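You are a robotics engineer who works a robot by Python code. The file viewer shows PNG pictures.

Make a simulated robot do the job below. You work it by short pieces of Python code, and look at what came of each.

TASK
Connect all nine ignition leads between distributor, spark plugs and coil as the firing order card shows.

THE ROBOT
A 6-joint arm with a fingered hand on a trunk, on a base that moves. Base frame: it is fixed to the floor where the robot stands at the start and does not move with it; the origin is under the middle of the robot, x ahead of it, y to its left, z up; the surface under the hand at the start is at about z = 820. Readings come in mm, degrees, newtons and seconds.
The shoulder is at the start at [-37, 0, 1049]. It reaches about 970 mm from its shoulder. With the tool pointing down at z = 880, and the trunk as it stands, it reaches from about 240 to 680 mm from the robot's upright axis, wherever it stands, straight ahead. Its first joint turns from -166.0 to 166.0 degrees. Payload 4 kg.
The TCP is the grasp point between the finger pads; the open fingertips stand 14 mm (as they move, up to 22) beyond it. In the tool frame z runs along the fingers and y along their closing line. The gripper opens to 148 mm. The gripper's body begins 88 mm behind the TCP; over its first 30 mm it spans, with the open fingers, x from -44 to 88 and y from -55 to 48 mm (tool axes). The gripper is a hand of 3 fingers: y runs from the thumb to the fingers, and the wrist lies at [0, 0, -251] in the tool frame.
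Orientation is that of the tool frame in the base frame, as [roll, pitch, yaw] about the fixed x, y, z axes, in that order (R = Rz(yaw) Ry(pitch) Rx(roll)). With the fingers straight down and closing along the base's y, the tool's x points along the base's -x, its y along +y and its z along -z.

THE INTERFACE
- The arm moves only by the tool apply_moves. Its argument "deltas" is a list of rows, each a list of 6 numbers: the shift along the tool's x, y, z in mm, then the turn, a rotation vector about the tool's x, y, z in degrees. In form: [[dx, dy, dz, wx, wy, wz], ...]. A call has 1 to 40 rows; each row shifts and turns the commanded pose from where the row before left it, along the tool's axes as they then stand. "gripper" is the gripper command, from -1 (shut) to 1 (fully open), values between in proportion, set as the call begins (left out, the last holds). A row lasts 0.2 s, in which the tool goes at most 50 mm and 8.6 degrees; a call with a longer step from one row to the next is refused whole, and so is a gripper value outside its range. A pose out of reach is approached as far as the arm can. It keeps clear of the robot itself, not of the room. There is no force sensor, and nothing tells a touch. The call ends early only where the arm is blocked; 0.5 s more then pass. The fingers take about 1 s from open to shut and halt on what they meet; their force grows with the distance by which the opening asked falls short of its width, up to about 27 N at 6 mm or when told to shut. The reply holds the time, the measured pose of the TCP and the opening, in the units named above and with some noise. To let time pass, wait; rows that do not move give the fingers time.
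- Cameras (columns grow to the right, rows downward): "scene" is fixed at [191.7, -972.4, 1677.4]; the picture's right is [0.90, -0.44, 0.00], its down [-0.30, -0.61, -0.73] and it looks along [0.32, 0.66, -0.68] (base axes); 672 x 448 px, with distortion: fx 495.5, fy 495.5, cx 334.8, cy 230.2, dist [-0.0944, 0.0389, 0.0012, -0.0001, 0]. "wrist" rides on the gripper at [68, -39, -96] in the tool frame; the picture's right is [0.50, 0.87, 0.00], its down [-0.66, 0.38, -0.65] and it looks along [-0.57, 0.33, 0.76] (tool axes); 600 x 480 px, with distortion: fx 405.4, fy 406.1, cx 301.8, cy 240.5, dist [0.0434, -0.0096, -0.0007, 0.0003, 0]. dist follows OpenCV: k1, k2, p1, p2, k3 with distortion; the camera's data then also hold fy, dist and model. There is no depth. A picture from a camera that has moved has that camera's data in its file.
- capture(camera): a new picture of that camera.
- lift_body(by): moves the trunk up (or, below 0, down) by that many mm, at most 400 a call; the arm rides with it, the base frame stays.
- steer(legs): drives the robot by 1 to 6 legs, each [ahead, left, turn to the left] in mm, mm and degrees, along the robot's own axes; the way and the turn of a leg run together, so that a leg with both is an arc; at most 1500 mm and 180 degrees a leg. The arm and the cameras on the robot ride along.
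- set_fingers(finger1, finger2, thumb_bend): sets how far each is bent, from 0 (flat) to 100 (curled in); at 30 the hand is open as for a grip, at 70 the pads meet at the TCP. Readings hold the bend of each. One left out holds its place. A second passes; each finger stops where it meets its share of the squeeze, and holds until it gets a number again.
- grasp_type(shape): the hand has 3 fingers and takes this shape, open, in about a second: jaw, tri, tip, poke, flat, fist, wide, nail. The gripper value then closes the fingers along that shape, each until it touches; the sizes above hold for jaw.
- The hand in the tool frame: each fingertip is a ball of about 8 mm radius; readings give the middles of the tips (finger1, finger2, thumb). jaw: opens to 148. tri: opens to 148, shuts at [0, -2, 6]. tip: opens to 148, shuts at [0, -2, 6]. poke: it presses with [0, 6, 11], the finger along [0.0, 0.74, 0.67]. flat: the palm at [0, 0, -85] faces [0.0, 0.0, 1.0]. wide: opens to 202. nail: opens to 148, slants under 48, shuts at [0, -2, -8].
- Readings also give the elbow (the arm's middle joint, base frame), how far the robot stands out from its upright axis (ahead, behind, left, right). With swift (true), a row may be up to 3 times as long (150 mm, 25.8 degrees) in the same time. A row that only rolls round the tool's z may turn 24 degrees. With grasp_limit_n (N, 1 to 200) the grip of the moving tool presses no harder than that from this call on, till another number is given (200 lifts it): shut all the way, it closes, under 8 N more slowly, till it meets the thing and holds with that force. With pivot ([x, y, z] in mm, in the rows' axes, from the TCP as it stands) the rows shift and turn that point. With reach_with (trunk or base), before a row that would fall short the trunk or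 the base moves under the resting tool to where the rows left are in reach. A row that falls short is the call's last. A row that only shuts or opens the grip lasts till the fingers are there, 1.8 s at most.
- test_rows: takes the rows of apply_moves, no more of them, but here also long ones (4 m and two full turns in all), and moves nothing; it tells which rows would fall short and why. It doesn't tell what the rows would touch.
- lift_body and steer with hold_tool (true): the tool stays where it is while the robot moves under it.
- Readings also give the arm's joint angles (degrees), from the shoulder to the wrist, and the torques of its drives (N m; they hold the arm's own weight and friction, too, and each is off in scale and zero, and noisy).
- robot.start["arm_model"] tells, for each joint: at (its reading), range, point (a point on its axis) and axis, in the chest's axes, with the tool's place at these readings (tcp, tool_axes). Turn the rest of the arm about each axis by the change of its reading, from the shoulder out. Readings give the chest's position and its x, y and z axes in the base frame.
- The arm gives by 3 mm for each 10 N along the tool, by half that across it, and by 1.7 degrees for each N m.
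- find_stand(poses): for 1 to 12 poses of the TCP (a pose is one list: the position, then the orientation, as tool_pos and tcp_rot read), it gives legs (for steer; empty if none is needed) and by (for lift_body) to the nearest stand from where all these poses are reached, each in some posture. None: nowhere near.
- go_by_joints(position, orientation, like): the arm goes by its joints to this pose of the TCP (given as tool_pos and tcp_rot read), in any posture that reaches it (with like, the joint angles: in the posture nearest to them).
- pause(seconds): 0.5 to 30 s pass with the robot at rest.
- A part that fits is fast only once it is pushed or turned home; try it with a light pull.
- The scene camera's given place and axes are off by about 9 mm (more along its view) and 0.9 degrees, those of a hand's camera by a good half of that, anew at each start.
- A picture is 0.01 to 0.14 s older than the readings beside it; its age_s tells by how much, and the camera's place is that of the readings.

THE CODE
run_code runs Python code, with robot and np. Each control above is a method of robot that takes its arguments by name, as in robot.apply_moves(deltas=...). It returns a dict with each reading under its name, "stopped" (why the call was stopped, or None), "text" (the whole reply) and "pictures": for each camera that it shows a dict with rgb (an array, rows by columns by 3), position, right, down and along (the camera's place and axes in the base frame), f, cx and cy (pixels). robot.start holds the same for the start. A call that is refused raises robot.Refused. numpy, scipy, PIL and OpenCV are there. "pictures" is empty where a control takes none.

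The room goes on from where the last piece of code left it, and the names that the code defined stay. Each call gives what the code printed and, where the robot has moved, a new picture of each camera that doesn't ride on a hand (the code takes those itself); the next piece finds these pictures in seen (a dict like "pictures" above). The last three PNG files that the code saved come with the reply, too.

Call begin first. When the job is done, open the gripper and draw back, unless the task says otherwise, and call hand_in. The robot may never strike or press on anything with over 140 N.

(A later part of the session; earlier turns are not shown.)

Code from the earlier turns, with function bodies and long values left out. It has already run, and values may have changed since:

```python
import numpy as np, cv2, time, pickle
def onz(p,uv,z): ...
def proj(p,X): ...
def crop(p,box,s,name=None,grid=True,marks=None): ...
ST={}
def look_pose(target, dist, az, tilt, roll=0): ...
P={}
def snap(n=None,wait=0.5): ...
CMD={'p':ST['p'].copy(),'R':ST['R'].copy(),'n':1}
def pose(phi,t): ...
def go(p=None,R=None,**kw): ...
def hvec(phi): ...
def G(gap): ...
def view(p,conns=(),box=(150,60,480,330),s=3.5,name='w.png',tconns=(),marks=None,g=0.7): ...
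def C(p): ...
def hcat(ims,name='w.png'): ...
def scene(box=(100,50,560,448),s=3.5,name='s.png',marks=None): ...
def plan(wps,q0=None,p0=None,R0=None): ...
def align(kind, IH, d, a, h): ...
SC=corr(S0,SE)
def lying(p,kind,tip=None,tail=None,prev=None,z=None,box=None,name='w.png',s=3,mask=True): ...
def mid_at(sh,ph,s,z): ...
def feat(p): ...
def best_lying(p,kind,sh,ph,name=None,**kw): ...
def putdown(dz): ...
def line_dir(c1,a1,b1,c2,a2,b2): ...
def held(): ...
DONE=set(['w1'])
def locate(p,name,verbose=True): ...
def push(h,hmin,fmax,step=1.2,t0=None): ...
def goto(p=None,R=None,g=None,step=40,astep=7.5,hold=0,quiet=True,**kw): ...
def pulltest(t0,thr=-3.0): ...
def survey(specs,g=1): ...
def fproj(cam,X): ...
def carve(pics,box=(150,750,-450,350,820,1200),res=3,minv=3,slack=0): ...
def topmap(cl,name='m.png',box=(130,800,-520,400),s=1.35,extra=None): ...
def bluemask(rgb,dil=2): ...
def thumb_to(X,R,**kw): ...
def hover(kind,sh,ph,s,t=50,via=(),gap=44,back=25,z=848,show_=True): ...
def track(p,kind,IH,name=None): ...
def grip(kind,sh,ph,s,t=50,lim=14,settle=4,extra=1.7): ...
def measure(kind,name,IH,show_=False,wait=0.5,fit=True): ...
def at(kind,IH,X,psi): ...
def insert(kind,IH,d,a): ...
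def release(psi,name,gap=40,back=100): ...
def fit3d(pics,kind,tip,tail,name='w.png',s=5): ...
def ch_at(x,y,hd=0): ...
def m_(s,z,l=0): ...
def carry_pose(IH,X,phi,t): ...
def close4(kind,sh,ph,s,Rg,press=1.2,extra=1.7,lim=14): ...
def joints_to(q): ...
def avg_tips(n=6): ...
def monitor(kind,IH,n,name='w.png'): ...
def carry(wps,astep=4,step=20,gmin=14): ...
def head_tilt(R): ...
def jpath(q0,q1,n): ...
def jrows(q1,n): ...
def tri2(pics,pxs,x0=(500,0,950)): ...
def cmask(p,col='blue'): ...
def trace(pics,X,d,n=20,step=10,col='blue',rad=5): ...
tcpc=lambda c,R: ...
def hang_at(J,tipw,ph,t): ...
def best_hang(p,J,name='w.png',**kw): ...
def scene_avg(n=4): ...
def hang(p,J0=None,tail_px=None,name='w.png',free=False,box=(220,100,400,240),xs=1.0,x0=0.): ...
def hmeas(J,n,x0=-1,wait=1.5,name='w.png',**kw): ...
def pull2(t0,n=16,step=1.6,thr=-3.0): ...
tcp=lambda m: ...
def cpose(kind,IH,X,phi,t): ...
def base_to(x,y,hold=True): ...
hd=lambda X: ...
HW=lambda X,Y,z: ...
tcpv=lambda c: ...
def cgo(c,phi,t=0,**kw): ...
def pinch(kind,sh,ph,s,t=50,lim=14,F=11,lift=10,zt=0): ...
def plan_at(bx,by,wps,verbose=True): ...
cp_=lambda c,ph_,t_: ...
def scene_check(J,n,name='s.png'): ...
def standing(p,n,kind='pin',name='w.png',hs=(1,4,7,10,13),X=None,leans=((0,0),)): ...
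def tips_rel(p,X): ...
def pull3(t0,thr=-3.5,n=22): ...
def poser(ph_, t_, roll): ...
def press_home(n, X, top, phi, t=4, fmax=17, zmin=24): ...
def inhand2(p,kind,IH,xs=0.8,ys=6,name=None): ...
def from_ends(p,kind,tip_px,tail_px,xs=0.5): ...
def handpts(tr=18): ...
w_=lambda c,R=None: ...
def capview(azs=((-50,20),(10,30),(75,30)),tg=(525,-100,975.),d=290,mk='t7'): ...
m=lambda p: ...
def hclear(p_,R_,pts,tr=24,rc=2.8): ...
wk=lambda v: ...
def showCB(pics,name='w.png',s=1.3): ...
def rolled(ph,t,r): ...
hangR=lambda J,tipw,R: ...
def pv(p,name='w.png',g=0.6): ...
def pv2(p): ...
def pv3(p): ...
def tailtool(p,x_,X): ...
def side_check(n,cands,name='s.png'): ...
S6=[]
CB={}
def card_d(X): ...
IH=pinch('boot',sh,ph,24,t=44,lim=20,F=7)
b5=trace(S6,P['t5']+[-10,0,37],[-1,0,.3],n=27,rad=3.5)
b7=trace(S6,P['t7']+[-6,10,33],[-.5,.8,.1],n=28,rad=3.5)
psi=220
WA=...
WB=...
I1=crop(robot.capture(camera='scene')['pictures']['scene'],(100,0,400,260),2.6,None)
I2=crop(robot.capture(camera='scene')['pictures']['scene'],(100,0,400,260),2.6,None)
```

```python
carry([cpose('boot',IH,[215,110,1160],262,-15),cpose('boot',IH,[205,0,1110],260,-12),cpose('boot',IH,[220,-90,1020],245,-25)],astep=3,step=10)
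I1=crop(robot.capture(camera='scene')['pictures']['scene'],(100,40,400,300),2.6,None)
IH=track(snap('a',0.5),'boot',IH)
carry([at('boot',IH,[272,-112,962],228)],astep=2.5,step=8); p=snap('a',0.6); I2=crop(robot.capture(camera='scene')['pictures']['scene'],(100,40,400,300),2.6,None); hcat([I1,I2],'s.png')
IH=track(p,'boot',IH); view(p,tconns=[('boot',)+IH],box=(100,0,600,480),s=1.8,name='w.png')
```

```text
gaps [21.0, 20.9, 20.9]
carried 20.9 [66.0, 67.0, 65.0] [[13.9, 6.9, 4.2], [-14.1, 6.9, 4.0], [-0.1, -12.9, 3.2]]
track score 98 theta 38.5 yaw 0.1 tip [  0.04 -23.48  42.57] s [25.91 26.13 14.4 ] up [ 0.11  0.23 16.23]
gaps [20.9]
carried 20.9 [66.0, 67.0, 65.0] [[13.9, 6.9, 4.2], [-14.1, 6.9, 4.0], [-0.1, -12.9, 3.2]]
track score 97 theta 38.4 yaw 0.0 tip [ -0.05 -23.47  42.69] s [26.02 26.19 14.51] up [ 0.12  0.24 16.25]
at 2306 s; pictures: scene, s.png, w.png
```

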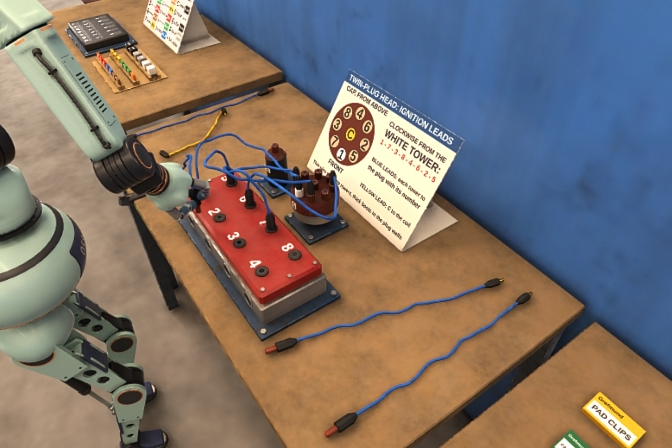

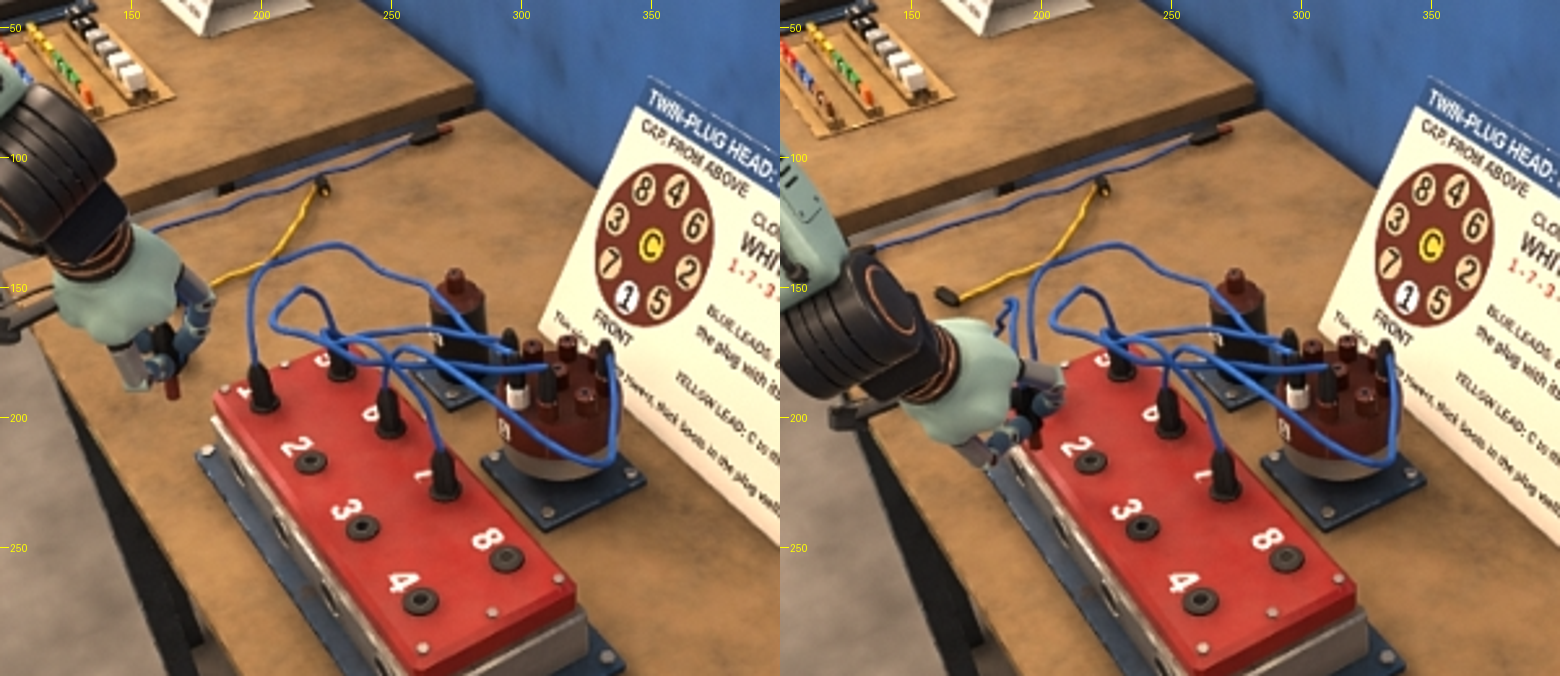

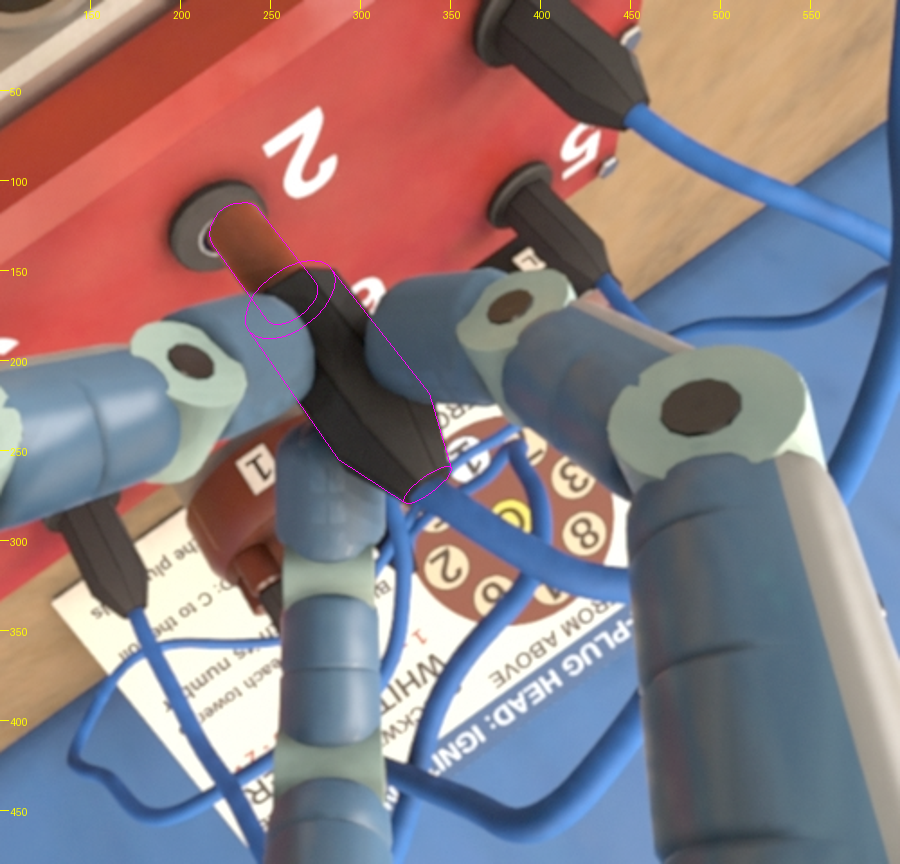

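```python
psi=225
carry([at('boot',IH,P['w2']+[0,0,16],psi)],astep=2.5,step=8)
IH,d,a=measure('boot','w2',IH,False); align('boot',IH,d,a,9); IH,d,a=measure('boot','w2',IH,True)
ok,h,t0=insert('boot',IH,d,a); print(ok,h)
if ok: pulltest(t0)
p=snap('a',0.5); view(p,box=(130,40,430,310),s=2.8,name='w2.png')
```

```text
gaps [20.9]
carried 20.9 [66.0, 67.0, 65.0] [[13.9, 6.9, 4.2], [-14.1, 6.9, 4.0], [-0.1, -12.9, 3.2]]
track score 88 theta 37.9 yaw 0.0 tip [ -0.07 -23.21  42.87] s [26.01 26.17 14.64] up [-0.    0.12 16.23]
rings [('w2', np.float64(6.71))] off [-1.   -1.26 -1.04] rms 0.32
tip-socket [ 1.86  0.61 16.74] tilt [0.7 0.3]
track score 105 theta 38.0 yaw 0.1 tip [  0.01 -23.43  43.03] s [26.25 26.45 14.86] up [ 0.02  0.14 16.24]
rings [('w2', np.float64(6.75))] off [-1.5  -1.27 -0.68] rms 0.26
tip-socket [ 0.26 -0.27  8.03] tilt [ 0.03 -0.04]
2.1:(-0,0,0.4) 0.6:(-1,0,1.3) -0.9:(-1,0,0.8) -2.4:(-0,0,0.2) -3.9:(-0,-0,0.5) -5.4:(-1,-0,1.2) -6.9:(0,-0,0.3) -8.4:(-0,-0,1.6)
-9.9:(0,0,2.5) -11.4:(1,1,2.3) -12.9:(-1,-1,5.0) -14.4:(0,-0,3.5) -15.9:(0,-0,3.9) -17.4:(1,0,3.1) -18.9:(2,-0,6.5) -20.4:(1,-0,8.5) -21.9:(0,-1,10.1) -23.4:(1,-0,12.3) -24.9:(1,0,12.3) -26.4:(1,0,8.3) -27.9:(-0,-0,10.2) -29.4:(1,-0,9.6) -30.9:(2,0,9.2) -32.4:(2,0,14.3) -33.9:(0,0,17.4)
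 21.3 [66.0, 67.0, 66.0] [[14.9, 8.7, 4.0], [-13.5, 8.8, 4.1], [0.3, -11.0, 3.3]]
True -33.9
pull 16.7 12.3 10.2 6.4 4.2 1.3 -0.7 -2.6 -7.1
press 16.3
at 2330 s; pictures: scene, w.png, w2.png
```

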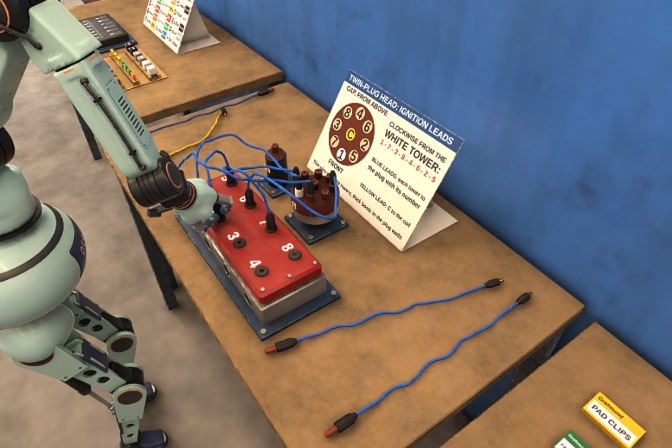

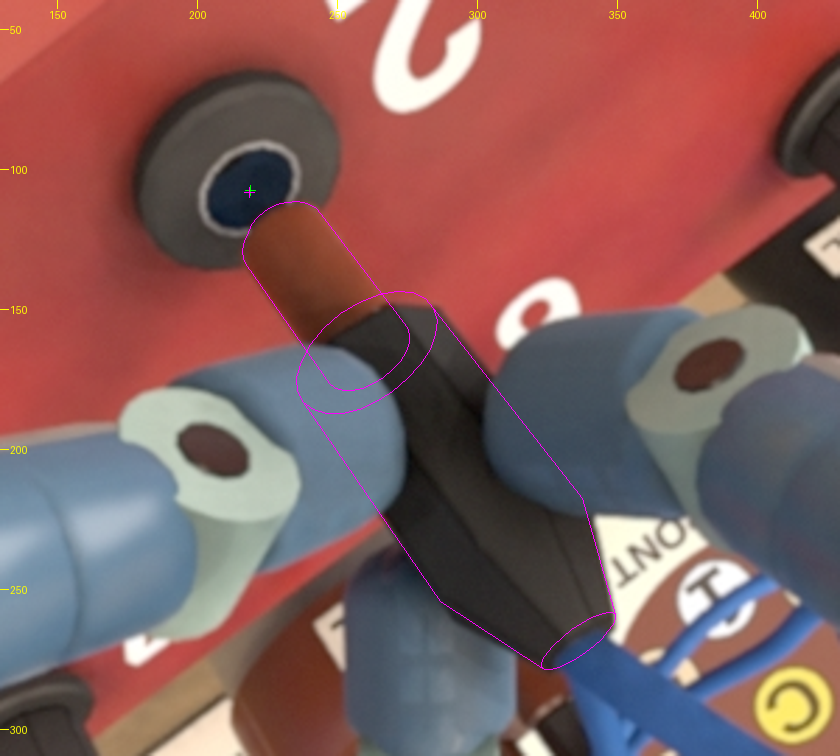

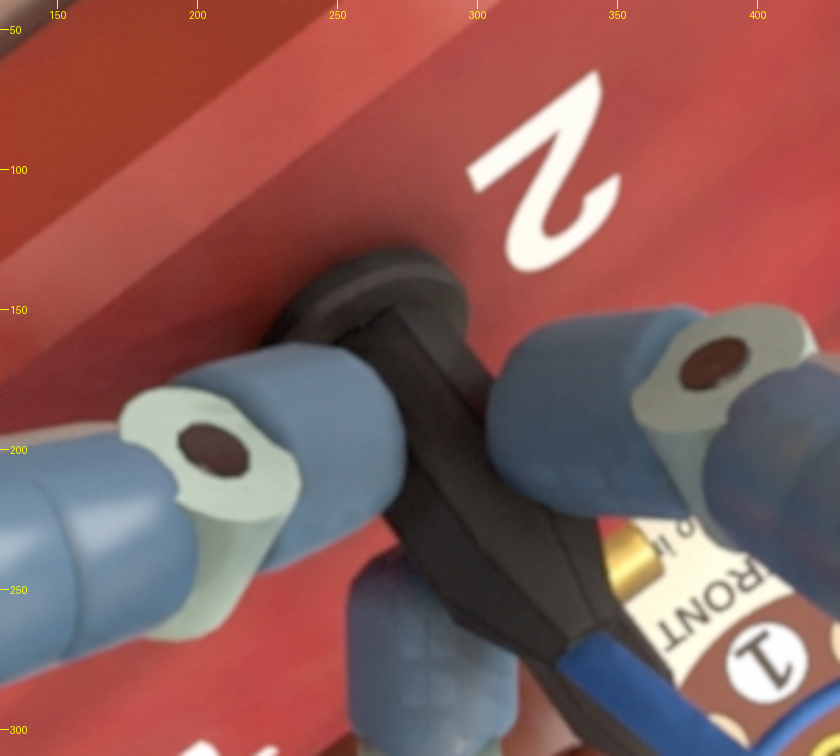

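```python
goto(g=G(38),hold=3,grasp_limit_n=200); goto(CMD['p']+hvec(psi)*22+[0,0,16],step=5); pA=snap('a',0.5)
go(CMD['p']+hvec(psi-10)*55+[0,0,25],step=8); pB=snap('a',0.5); DONE.add('w2')
hcat([view(x,box=(100,0,600,480),s=1.5,name=None) for x in (pA,pB)],'w.png'); scene((100,80,400,300),3.6,'s.png'); print(CMD['p'],ST['r']['joint angles'])
```

```text
[ 248.68 -160.39  991.12] [48.3, 23.6, 0.0, 127.4, 60.2, 49.1, -144.3]
at 2336 s; pictures: scene, w.png, s.png
```

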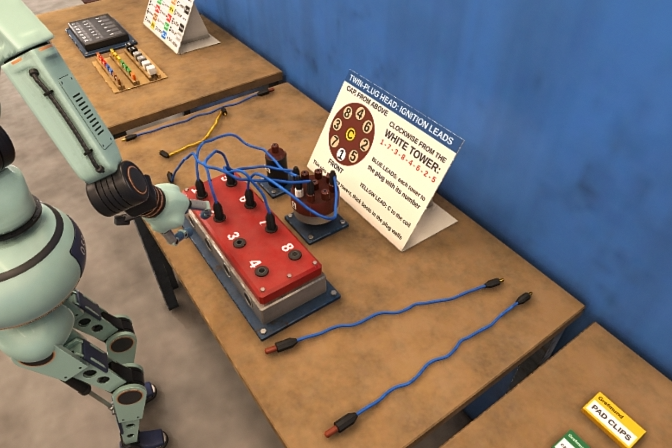

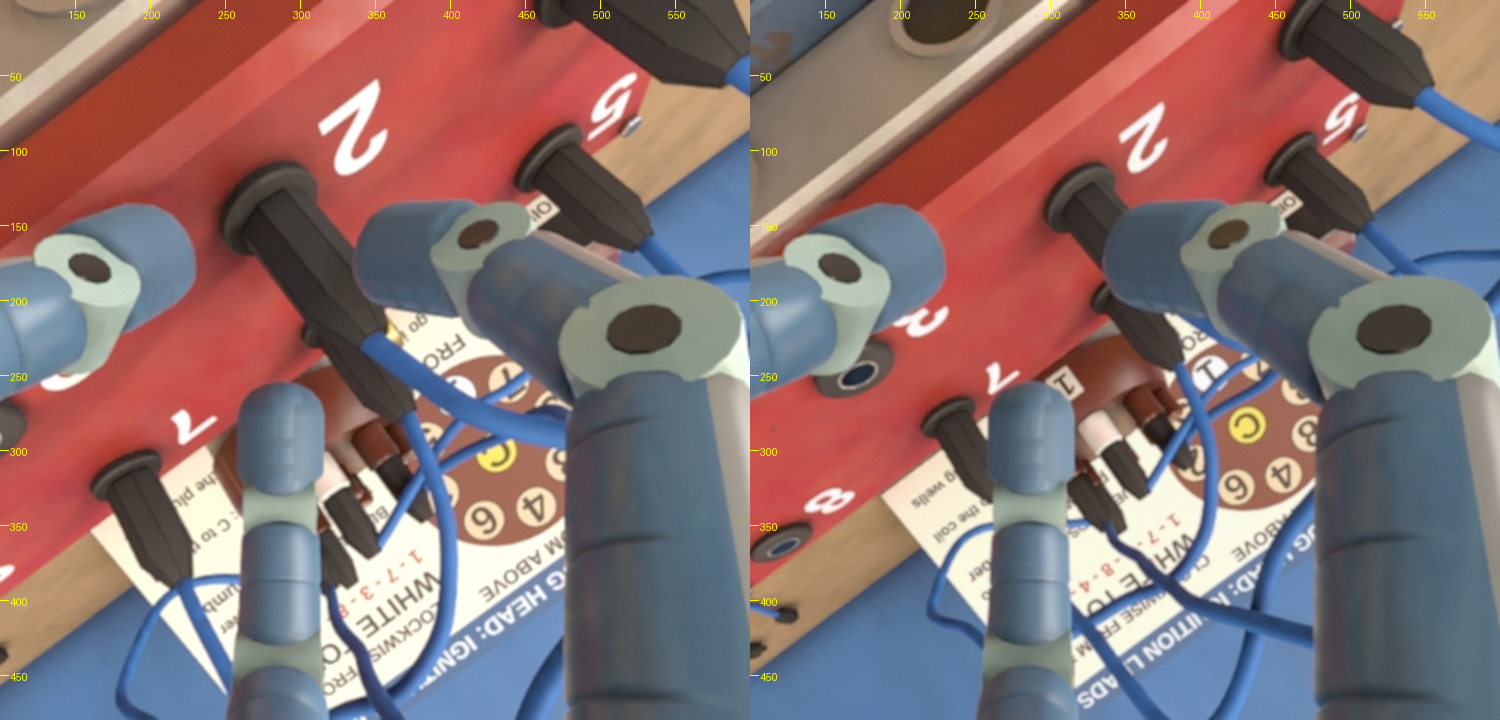

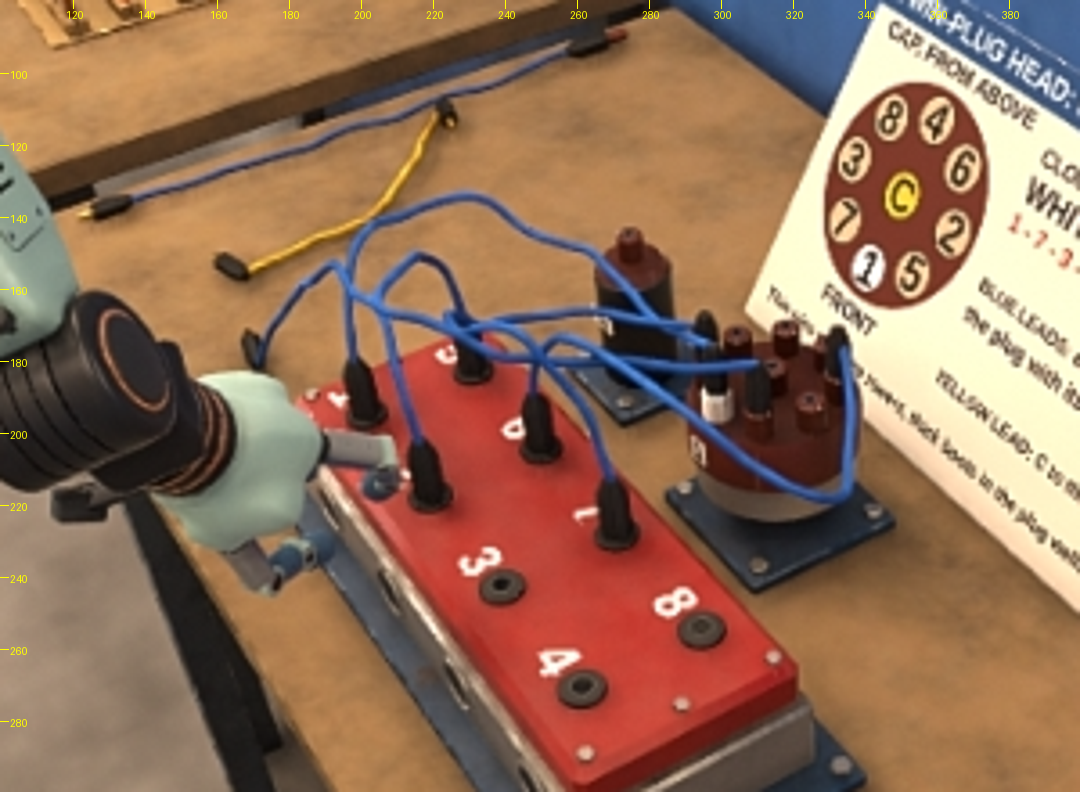

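```python
base_to(-105,-230,hold=False); print(CMD['p'])
go([330,-470,1060],pose(255,0),step=15,astep=5,g=G(100)); base_to(-45,-230,hold=True)
w=look_pose(np.array([350,-425,830.]),290,20,8); print(w[0]); go(*w,step=15,astep=5); p=snap('a',0.6); view(p,box=(0,0,600,480),s=1.7,name='w.png')
sh,ph=best_lying(p,'boot',np.array([323,-428,829.3]),178)
```

```text
base [-97.3, -230.1, -0.5] None gap 38.2
[ 251.83 -409.06  990.36]
base [-54.2, -226.8, -0.8] None gap 97.8
[ 325.11 -434.23  994.01]
score 189 lying sh [ 323.07 -429.06  829.3 ] ph 178.2 res 0.25 n 181
at 2346 s; pictures: scene, w.png
```

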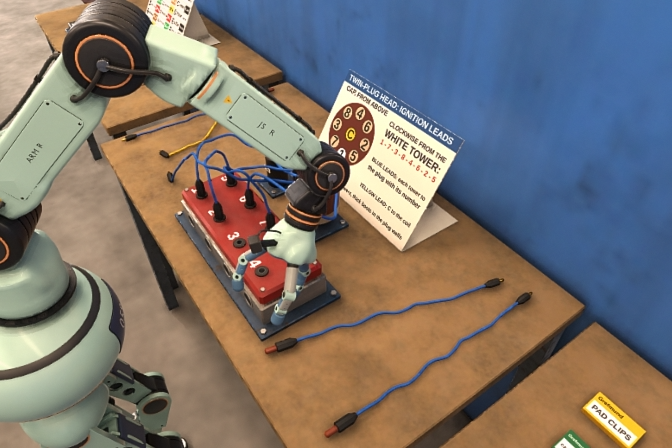

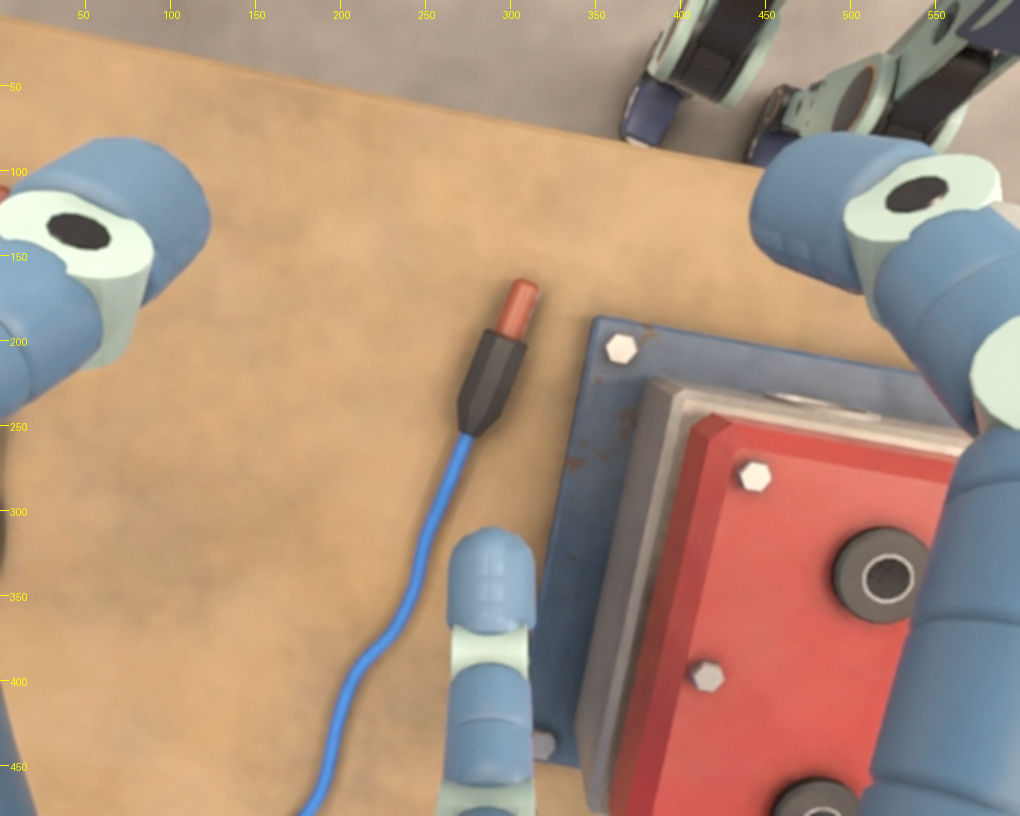

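```python
print([onz(C(p),q,827).round(1) for q in [(349,187),(332,275),(316,350)]], onz(C(p),(383,224),875).round(), onz(C(p),(408,250),912).round())
Rp=pose(272,0); mid=mid_at(sh,ph,20,835); tipf=mid+[0,21,0]; print(mid,tipf)
pp=tipf-Rp@np.array([0,12.3,6]); wp=[(pp+[0,-10,100],Rp),(pp+[0,0,25],Rp),(pp,Rp),(pp+[0,-75,-3],Rp)]; print(plan(wp)[0])
go(*wp[0],g=G(34),step=15,astep=5); go(*wp[1],step=10); pA=snap('a',0.5); view(pA,box=(100,0,550,400),s=2,name='w.png',marks=[tuple(proj(C(pA),pp+Rp@np.array([x,12.3,6])+[0,0,-8])) for x in (21,-21)])
```

```text
[array([ 305. , -397.4,  827. ]), array([ 368.5, -386.7,  827. ]), array([ 426.3, -378.2,  827. ])] [ 320. -376.  875.] [ 327. -368.  912.]
[ 343.06 -429.7   835.  ] [ 343.06 -408.7   835.  ]
path: margin 32 jump 10 min|q5| 33 end [  26.   28.    0.  115.    4.   33. -122.]
path: margin 31 jump 3 min|q5| 23 end [  25.   38.    0.  115.    5.   23. -122.]
path: margin 32 jump 2 min|q5| 20 end [  25.   41.    0.  115.    5.   20. -122.]
path: margin 35 jump 3 min|q5| 22 end [  33.   44.    0.  107.    6.   25. -130.]
True
at 2350 s; pictures: scene, w.png
```

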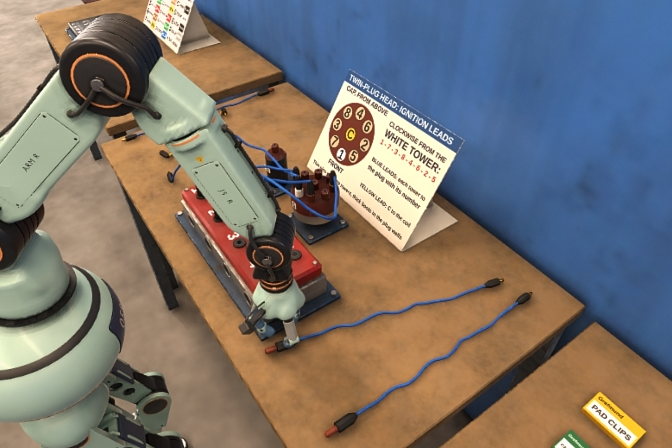

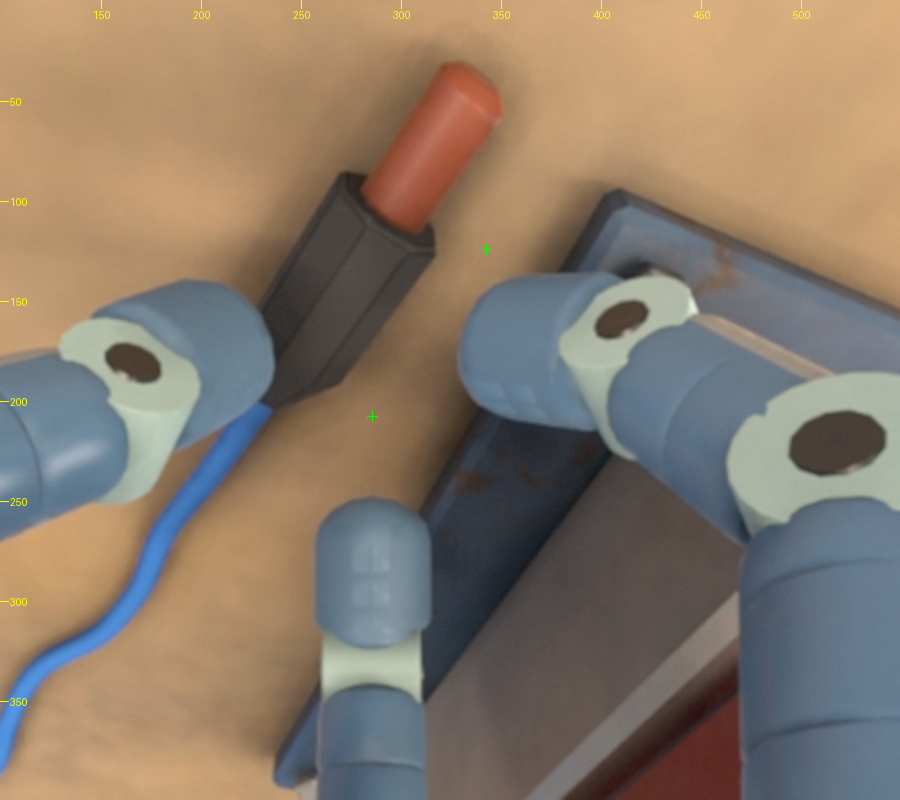

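```python
go(pp+[2,0,-2],step=5); goto(CMD['p']+[0,-8,-2],step=4); go(CMD['p']+[8,-72,0],step=6); goto(CMD['p']+[0,5,0],step=4); go(CMD['p']+[0,0,90],step=12)
w=look_pose(np.array([360,-495,830.]),270,-20,5); go(*w,step=15,astep=5,g=G(80)); p=snap('a',0.6); view(p,box=(0,0,600,480),s=1.5,name='w.png')
```

```text
at 2362 s; pictures: scene, w.png
```

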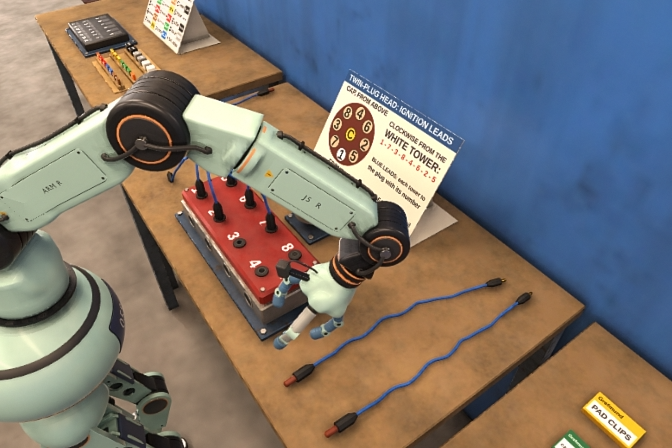

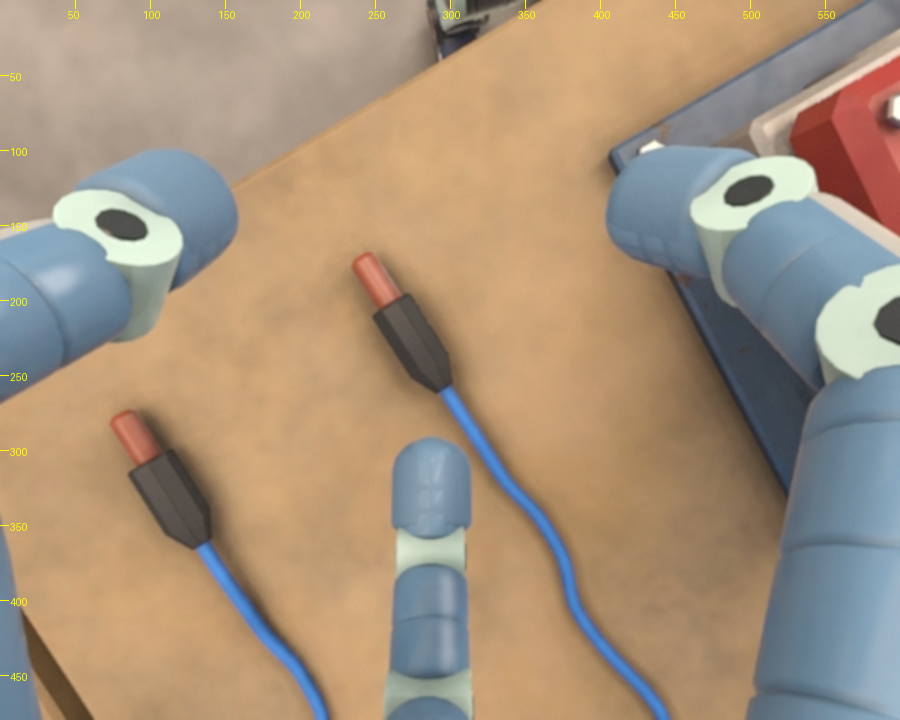

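```python
sh,ph=lying(p,'boot',(242,169),(297,259),name=None); sh,ph=best_lying(p,'boot',sh,ph)
sh,ph=hover('boot',sh,ph,23,t=46,via=[(mid_at(sh,ph,45,960),pose(ph+10,25))],show_=False)
IH=pinch('boot',sh,ph,24,t=46,lim=20,F=7)
CB['2']=np.array([P['w2']+[0,0,45]+np.array([-0.001*s*s,0.002*s*s,s]) for s in range(0,100,10)])
for psi in (170,185,200,215,230):
    print(psi,[ {k:round(hclear(*at('boot',IH,P['w3']+[0,0,h_],psi),CB[k],17)) for k in '257'} for h_ in (25,-23)])
for psi in (185,200,215):
  WB=[cpose('boot',IH,[310,-460,960],185,25),cpose('boot',IH,[290,-340,1010],190,-15),at('boot',IH,[300,-240,965],psi),at('boot',IH,P['w3']+[0,0,18],psi),at('boot',IH,P['w3']+[0,0,-35],psi)]
  for b in [(-54,-227),(-105,-227),(-105,-100),(-105,-20)]: plan_at(*b,WB)
```

```text
len 68.8 lying sh [ 330.14 -508.75  829.3 ] ph -167.6 res 0.24 n 183
score 183 lying sh [ 330.12 -508.75  829.3 ] ph -167.6 res 0.24 n 183
path: margin 30 jump 6 min|q5| 66 end [ 23.  43.   0.  85. -17.  66. -36.]
path: margin 22 jump 8 min|q5| 72 end [ 20.  65.   0.  59. -22.  93. -26.]
path: margin 24 jump 2 min|q5| 89 end [ 20.  68.   0.  59. -22.  89. -25.]
score 146 lying sh [ 330.4 -510.1  829.3] ph -168.2 res 0.25 n 155
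contact 841.6 [ 0.71 -0.4   1.65] [ 1.23 -0.74  0.74]
press 2.7/9.9/36.2 4.2/8.8/35.1 6.7/8.8/35.6 9.9/9.0/34.6
ask 22.2 [66.0, 66.0, 64.0] [[14.2, 6.2, 5.3], [-15.1, 6.2, 5.1], [-0.2, -16.4, 4.5]]
shut 22.2 [67.0, 66.0, 65.0] [[14.1, 5.6, 4.1], [-14.9, 6.3, 3.7], [-0.7, -13.8, 4.2]]
score 117 inhand sh [-0.48 -9.81 21.89] theta 42.0 yaw 0.0 tip [ -0.47 -25.2   38.98] res 0.31 n 111 | finger s [24.38 24.5  11.6 ] up [-0.93 -0.02 14.74]
170 [{'2': 45, '5': 14, '7': 19}, {'2': 36, '5': 49, '7': 52}]
185 [{'2': 47, '5': 25, '7': 33}, {'2': 38, '5': 58, '7': 59}]
200 [{'2': 54, '5': 36, '7': 44}, {'2': 47, '5': 67, '7': 65}]
215 [{'2': 64, '5': 47, '7': 53}, {'2': 59, '5': 76, '7': 60}]
230 [{'2': 70, '5': 59, '7': 46}, {'2': 67, '5': 85, '7': 52}]
(-54, -227) margin -15 jump 47 q5 13 90/-10/70/-22 134/19/29/-48 161/162/32/-174 157/177/34/-179 156/177/47/-180
(-105, -227) margin -13 jump 49 q5 11 77/-9/76/-22 126/17/30/-43 153/163/28/-173 148/175/29/-178 148/176/40/-180
(-105, -100) margin -2 jump 26 q5 23 58/-12/84/-33 115/22/37/-62 146/121/31/-154 144/137/30/-162 143/146/38/-173
(-105, -20) margin 7 jump 20 q5 30 34/-13/94/-41 105/22/43/-68 137/103/34/-145 137/116/32/-152 136/127/36/-165
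(-54, -227) margin -12 jump 31 q5 20 90/-10/70/-22 134/19/29/-48 158/127/34/-164 155/144/34/-171 154/152/45/-181
(-105, -227) margin -5 jump 32 q5 18 77/-9/76/-22 126/17/30/-43 150/127/31/-159 146/141/30/-166 145/150/39/-176
(-105, -100) margin 5 jump 19 q5 30 58/-12/84/-33 115/22/37/-62 140/96/37/-147 139/108/35/-152 138/120/38/-166
(-105, -20) margin 15 jump 16 q5 37 34/-13/94/-41 105/22/43/-68 130/82/42/-140 130/92/38/-144 130/102/39/-157
(-54, -227) margin -6 jump 19 q5 25 90/-10/70/-22 134/19/29/-48 152/100/39/-157 149/114/36/-163 149/126/42/-178
(-105, -227) margin 2 jump 19 q5 24 77/-9/76/-22 126/17/30/-43 144/100/36/-151 141/111/34/-155 141/123/38/-170
(-105, -100) margin 13 jump 13 q5 35 58/-12/84/-33 115/22/37/-62 132/77/45/-143 132/85/41/-146 131/95/41/-158
(-105, -20) margin 21 jump 16 q5 41 34/-13/94/-41 105/22/43/-68 121/66/50/-139 122/73/46/-141 122/81/44/-150
at 2379 s; pictures: scene
```

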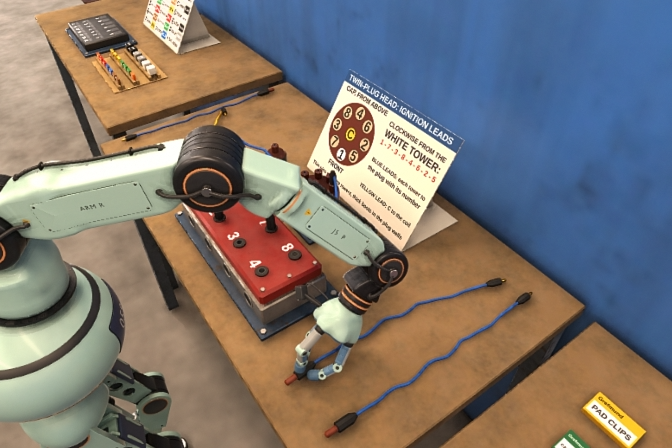

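```python
psi=205
carry([cpose('boot',IH,[305,-500,890],190,40),cpose('boot',IH,[305,-450,970],188,20),cpose('boot',IH,[300,-370,1010],190,-5)],astep=2.5,step=12)
base_to(-105,-60,hold=True)
carry([cpose('boot',IH,[295,-300,1000],198,-22)],astep=2,step=10); IH=track(snap('a',0.5),'boot',IH)
carry([at('boot',IH,[310,-235,965],psi),at('boot',IH,P['w3']+[0,0,17],psi)],astep=2,step=8)
IH,d,a=measure('boot','w3',IH,True); scene((140,120,460,340),3.4,'s.png')
```

```text
gaps [21.0, 21.3, 20.9]
carried 20.9 [66.0, 66.0, 65.0] [[13.6, 7.2, 4.4], [-14.8, 6.6, 3.7], [-0.4, -12.7, 4.4]]
base [-101.2, -64.9, -0.6] None gap 20.7
gaps [20.7]
carried 20.7 [67.0, 66.0, 66.0] [[13.6, 7.2, 4.4], [-14.8, 6.6, 3.7], [-0.4, -12.7, 4.4]]
track score 81 theta 38.6 yaw 0.0 tip [ -0.41 -23.3   41.41] s [24.94 25.13 12.53] up [-0.72  0.19 14.83]
gaps [20.7, 20.7]
carried 20.7 [67.0, 66.0, 66.0] [[13.6, 7.2, 4.4], [-14.8, 6.6, 3.7], [-0.4, -12.7, 4.4]]
track score 72 theta 37.5 yaw -0.0 tip [ -0.44 -22.64  42.18] s [25.14 25.32 13.03] up [-0.71  0.2  15.09]
rings [('w3', np.float64(6.7))] off [-1.97 -0.85 -1.22] rms 0.38
tip-socket [ 2.72  1.75 18.58] tilt [0.92 0.66]
at 2397 s; pictures: scene, w.png, s.png
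```

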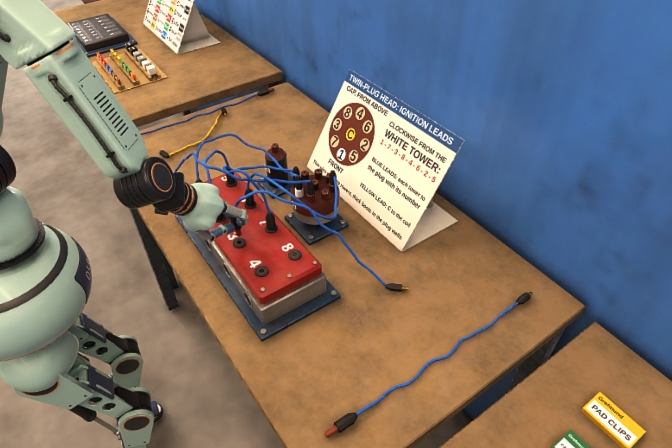

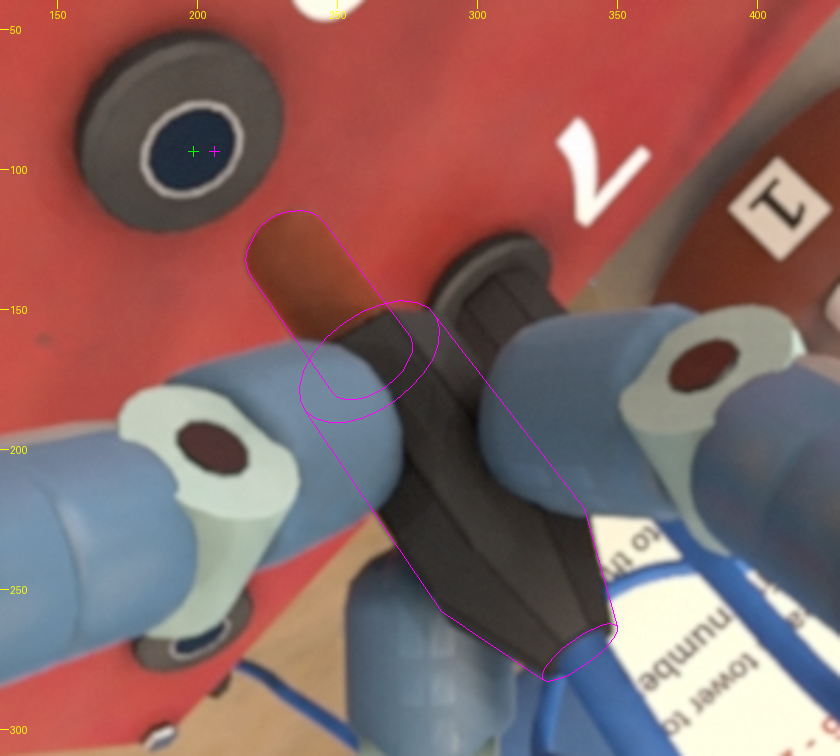

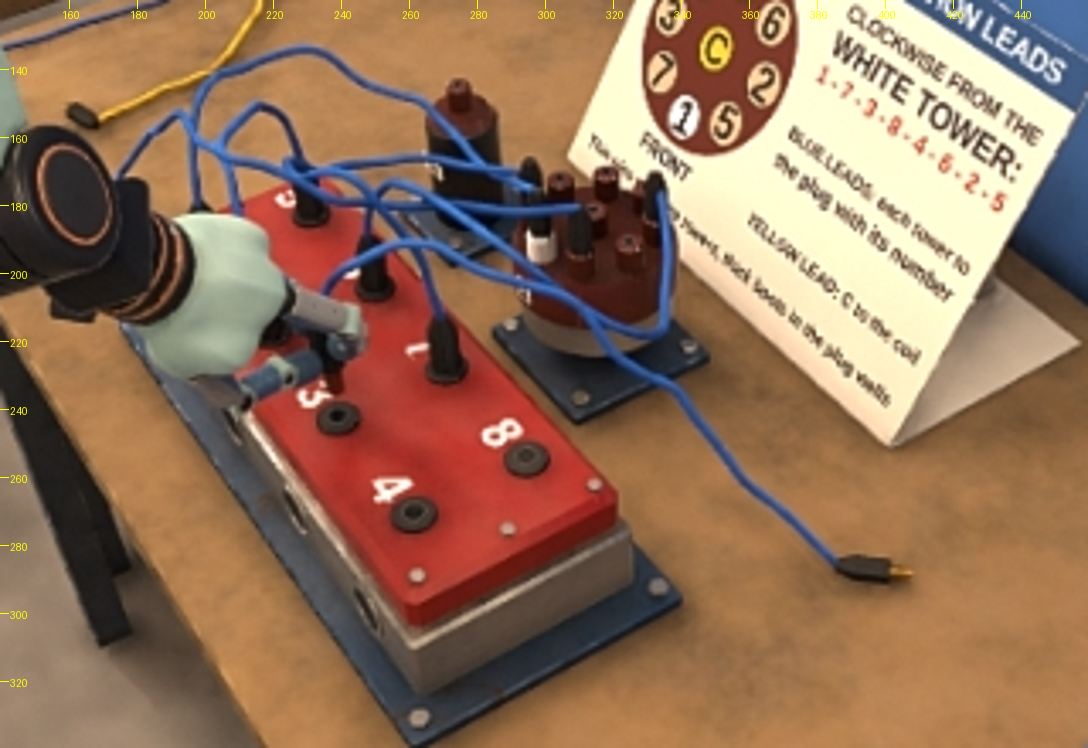

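```python
align('boot',IH,d,a,9); IH,d,a=measure('boot','w3',IH,False)
ok,h,t0=insert('boot',IH,d,a); print(ok,h)
if ok:
    pulltest(t0); pA=snap('a',0.5)
    goto(g=G(38),hold=3,grasp_limit_n=200); goto(CMD['p']+hvec(psi)*22+[0,0,16],step=5); pB=snap('a',0.5)
    go(CMD['p']+hvec(psi+15)*50+[0,0,25],step=8); DONE.add('w3')
    hcat([view(x,box=(130,30,480,380),s=2.1,name=None) for x in (pA,pB)],'w.png'); scene((140,120,460,340),3.4,'s.png')
```

```text
track score 89 theta 37.5 yaw 0.0 tip [ -0.41 -22.94  42.52] s [25.58 25.79 13.46] up [-0.68  0.23 15.1 ]
rings [('w3', np.float64(6.7)), ('w8', np.float64(6.7))] off [-1.06 -1.6  -1.19] rms 0.32
tip-socket [-0.01  0.14  8.44] tilt [ 0.22 -0.44]
2.1:(1,-0,-1.2) 0.6:(2,-0,-2.0) -0.9:(1,0,-0.6) -2.4:(1,-0,-1.2) -3.9:(0,0,-0.3) -5.4:(-0,-0,-0.1) -6.9:(1,-0,-1.1) -8.4:(3,-0,-0.7)
-9.9:(1,0,1.1) -11.4:(2,0,1.9) -12.9:(2,-0,2.6) -14.4:(2,-1,2.1) -15.9:(2,-0,1.9) -17.4:(3,0,2.2) -18.9:(3,-0,5.2) -20.4:(3,-0,5.6) -21.9:(3,0,7.0) -23.4:(3,-0,10.5) -24.9:(2,0,7.6) -26.4:(3,0,7.1) -27.9:(1,1,7.5) -29.4:(3,-1,6.7) -30.9:(1,-1,12.6) -32.4:(3,-1,14.0) -33.9:(0,-0,19.0)
 23.1 [67.0, 66.0, 66.0] [[14.3, 8.2, 3.5], [-15.4, 8.6, 2.5], [0.2, -8.7, 2.5]]
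True -33.9
pull 14.3 14.2 10.3 6.5 5.7 3.0 -0.3 -3.8
press 12.5
at 2424 s; pictures: scene, w.png, s.png
```

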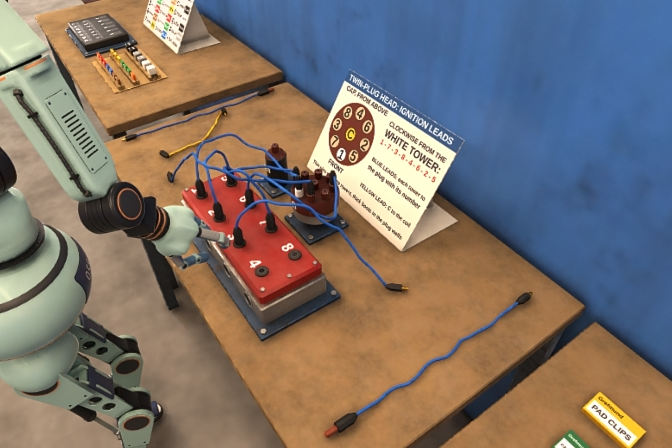

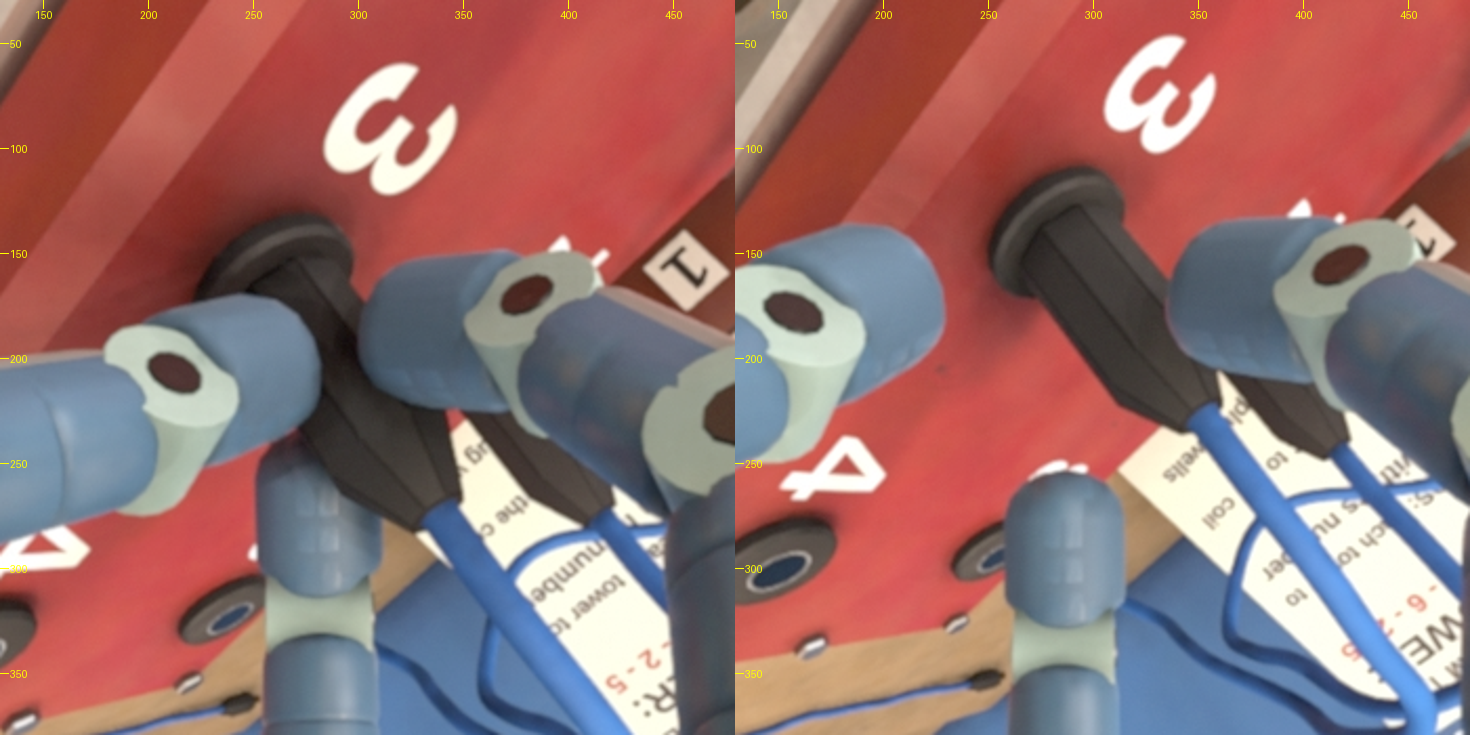

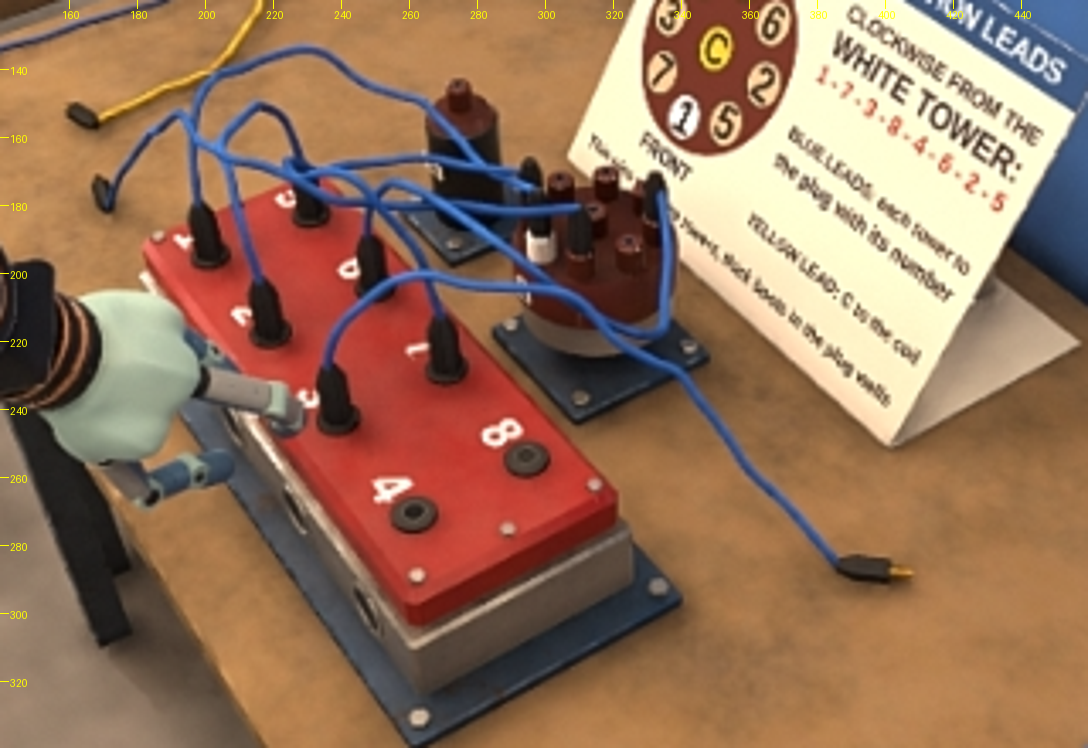

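```python
Te=onz(SC,(387,286),829); print(Te)
go(CMD['p']+[0,-70,50],step=12); go([300,-400,1130],pose(240,-5),step=15,astep=4,g=G(120))
base_to(-105,-330,hold=False); print(CMD['p']); go([380,-560,1130],pose(270,0),step=20,astep=5); base_to(50,-400,hold=True)
def pin_survey(Te,views,d=350,dz=35,shift=(0,0,0)):
    S=[]
    for az,t_ in views: go(*look_pose(Te+[0,0,dz]+np.array(shift),d,az,t_),astep=6,step=25,g=G(120)); S.append(snap('sv',0.6))
    ims=[]
    for s_ in S:
        c=proj(C(s_),Te); ims.append(view(s_,box=(round(c[0])-75,round(c[1])-75,round(c[0])+75,round(c[1])+75),s=3.4,name=None))
    hcat(ims,'w.png'); return S
S=pin_survey(Te,[(75,40),(25,38),(-25,25)])
```

```text
[ 607.2  -387.36  829.  ]
base [-107.2, -332.9, -0.7] None gap 118.0
[ 294.06 -668.73 1130.86]
base [51.3, -402.9, -1.0] None gap 118.0
at 2446 s; pictures: scene, w.png
```

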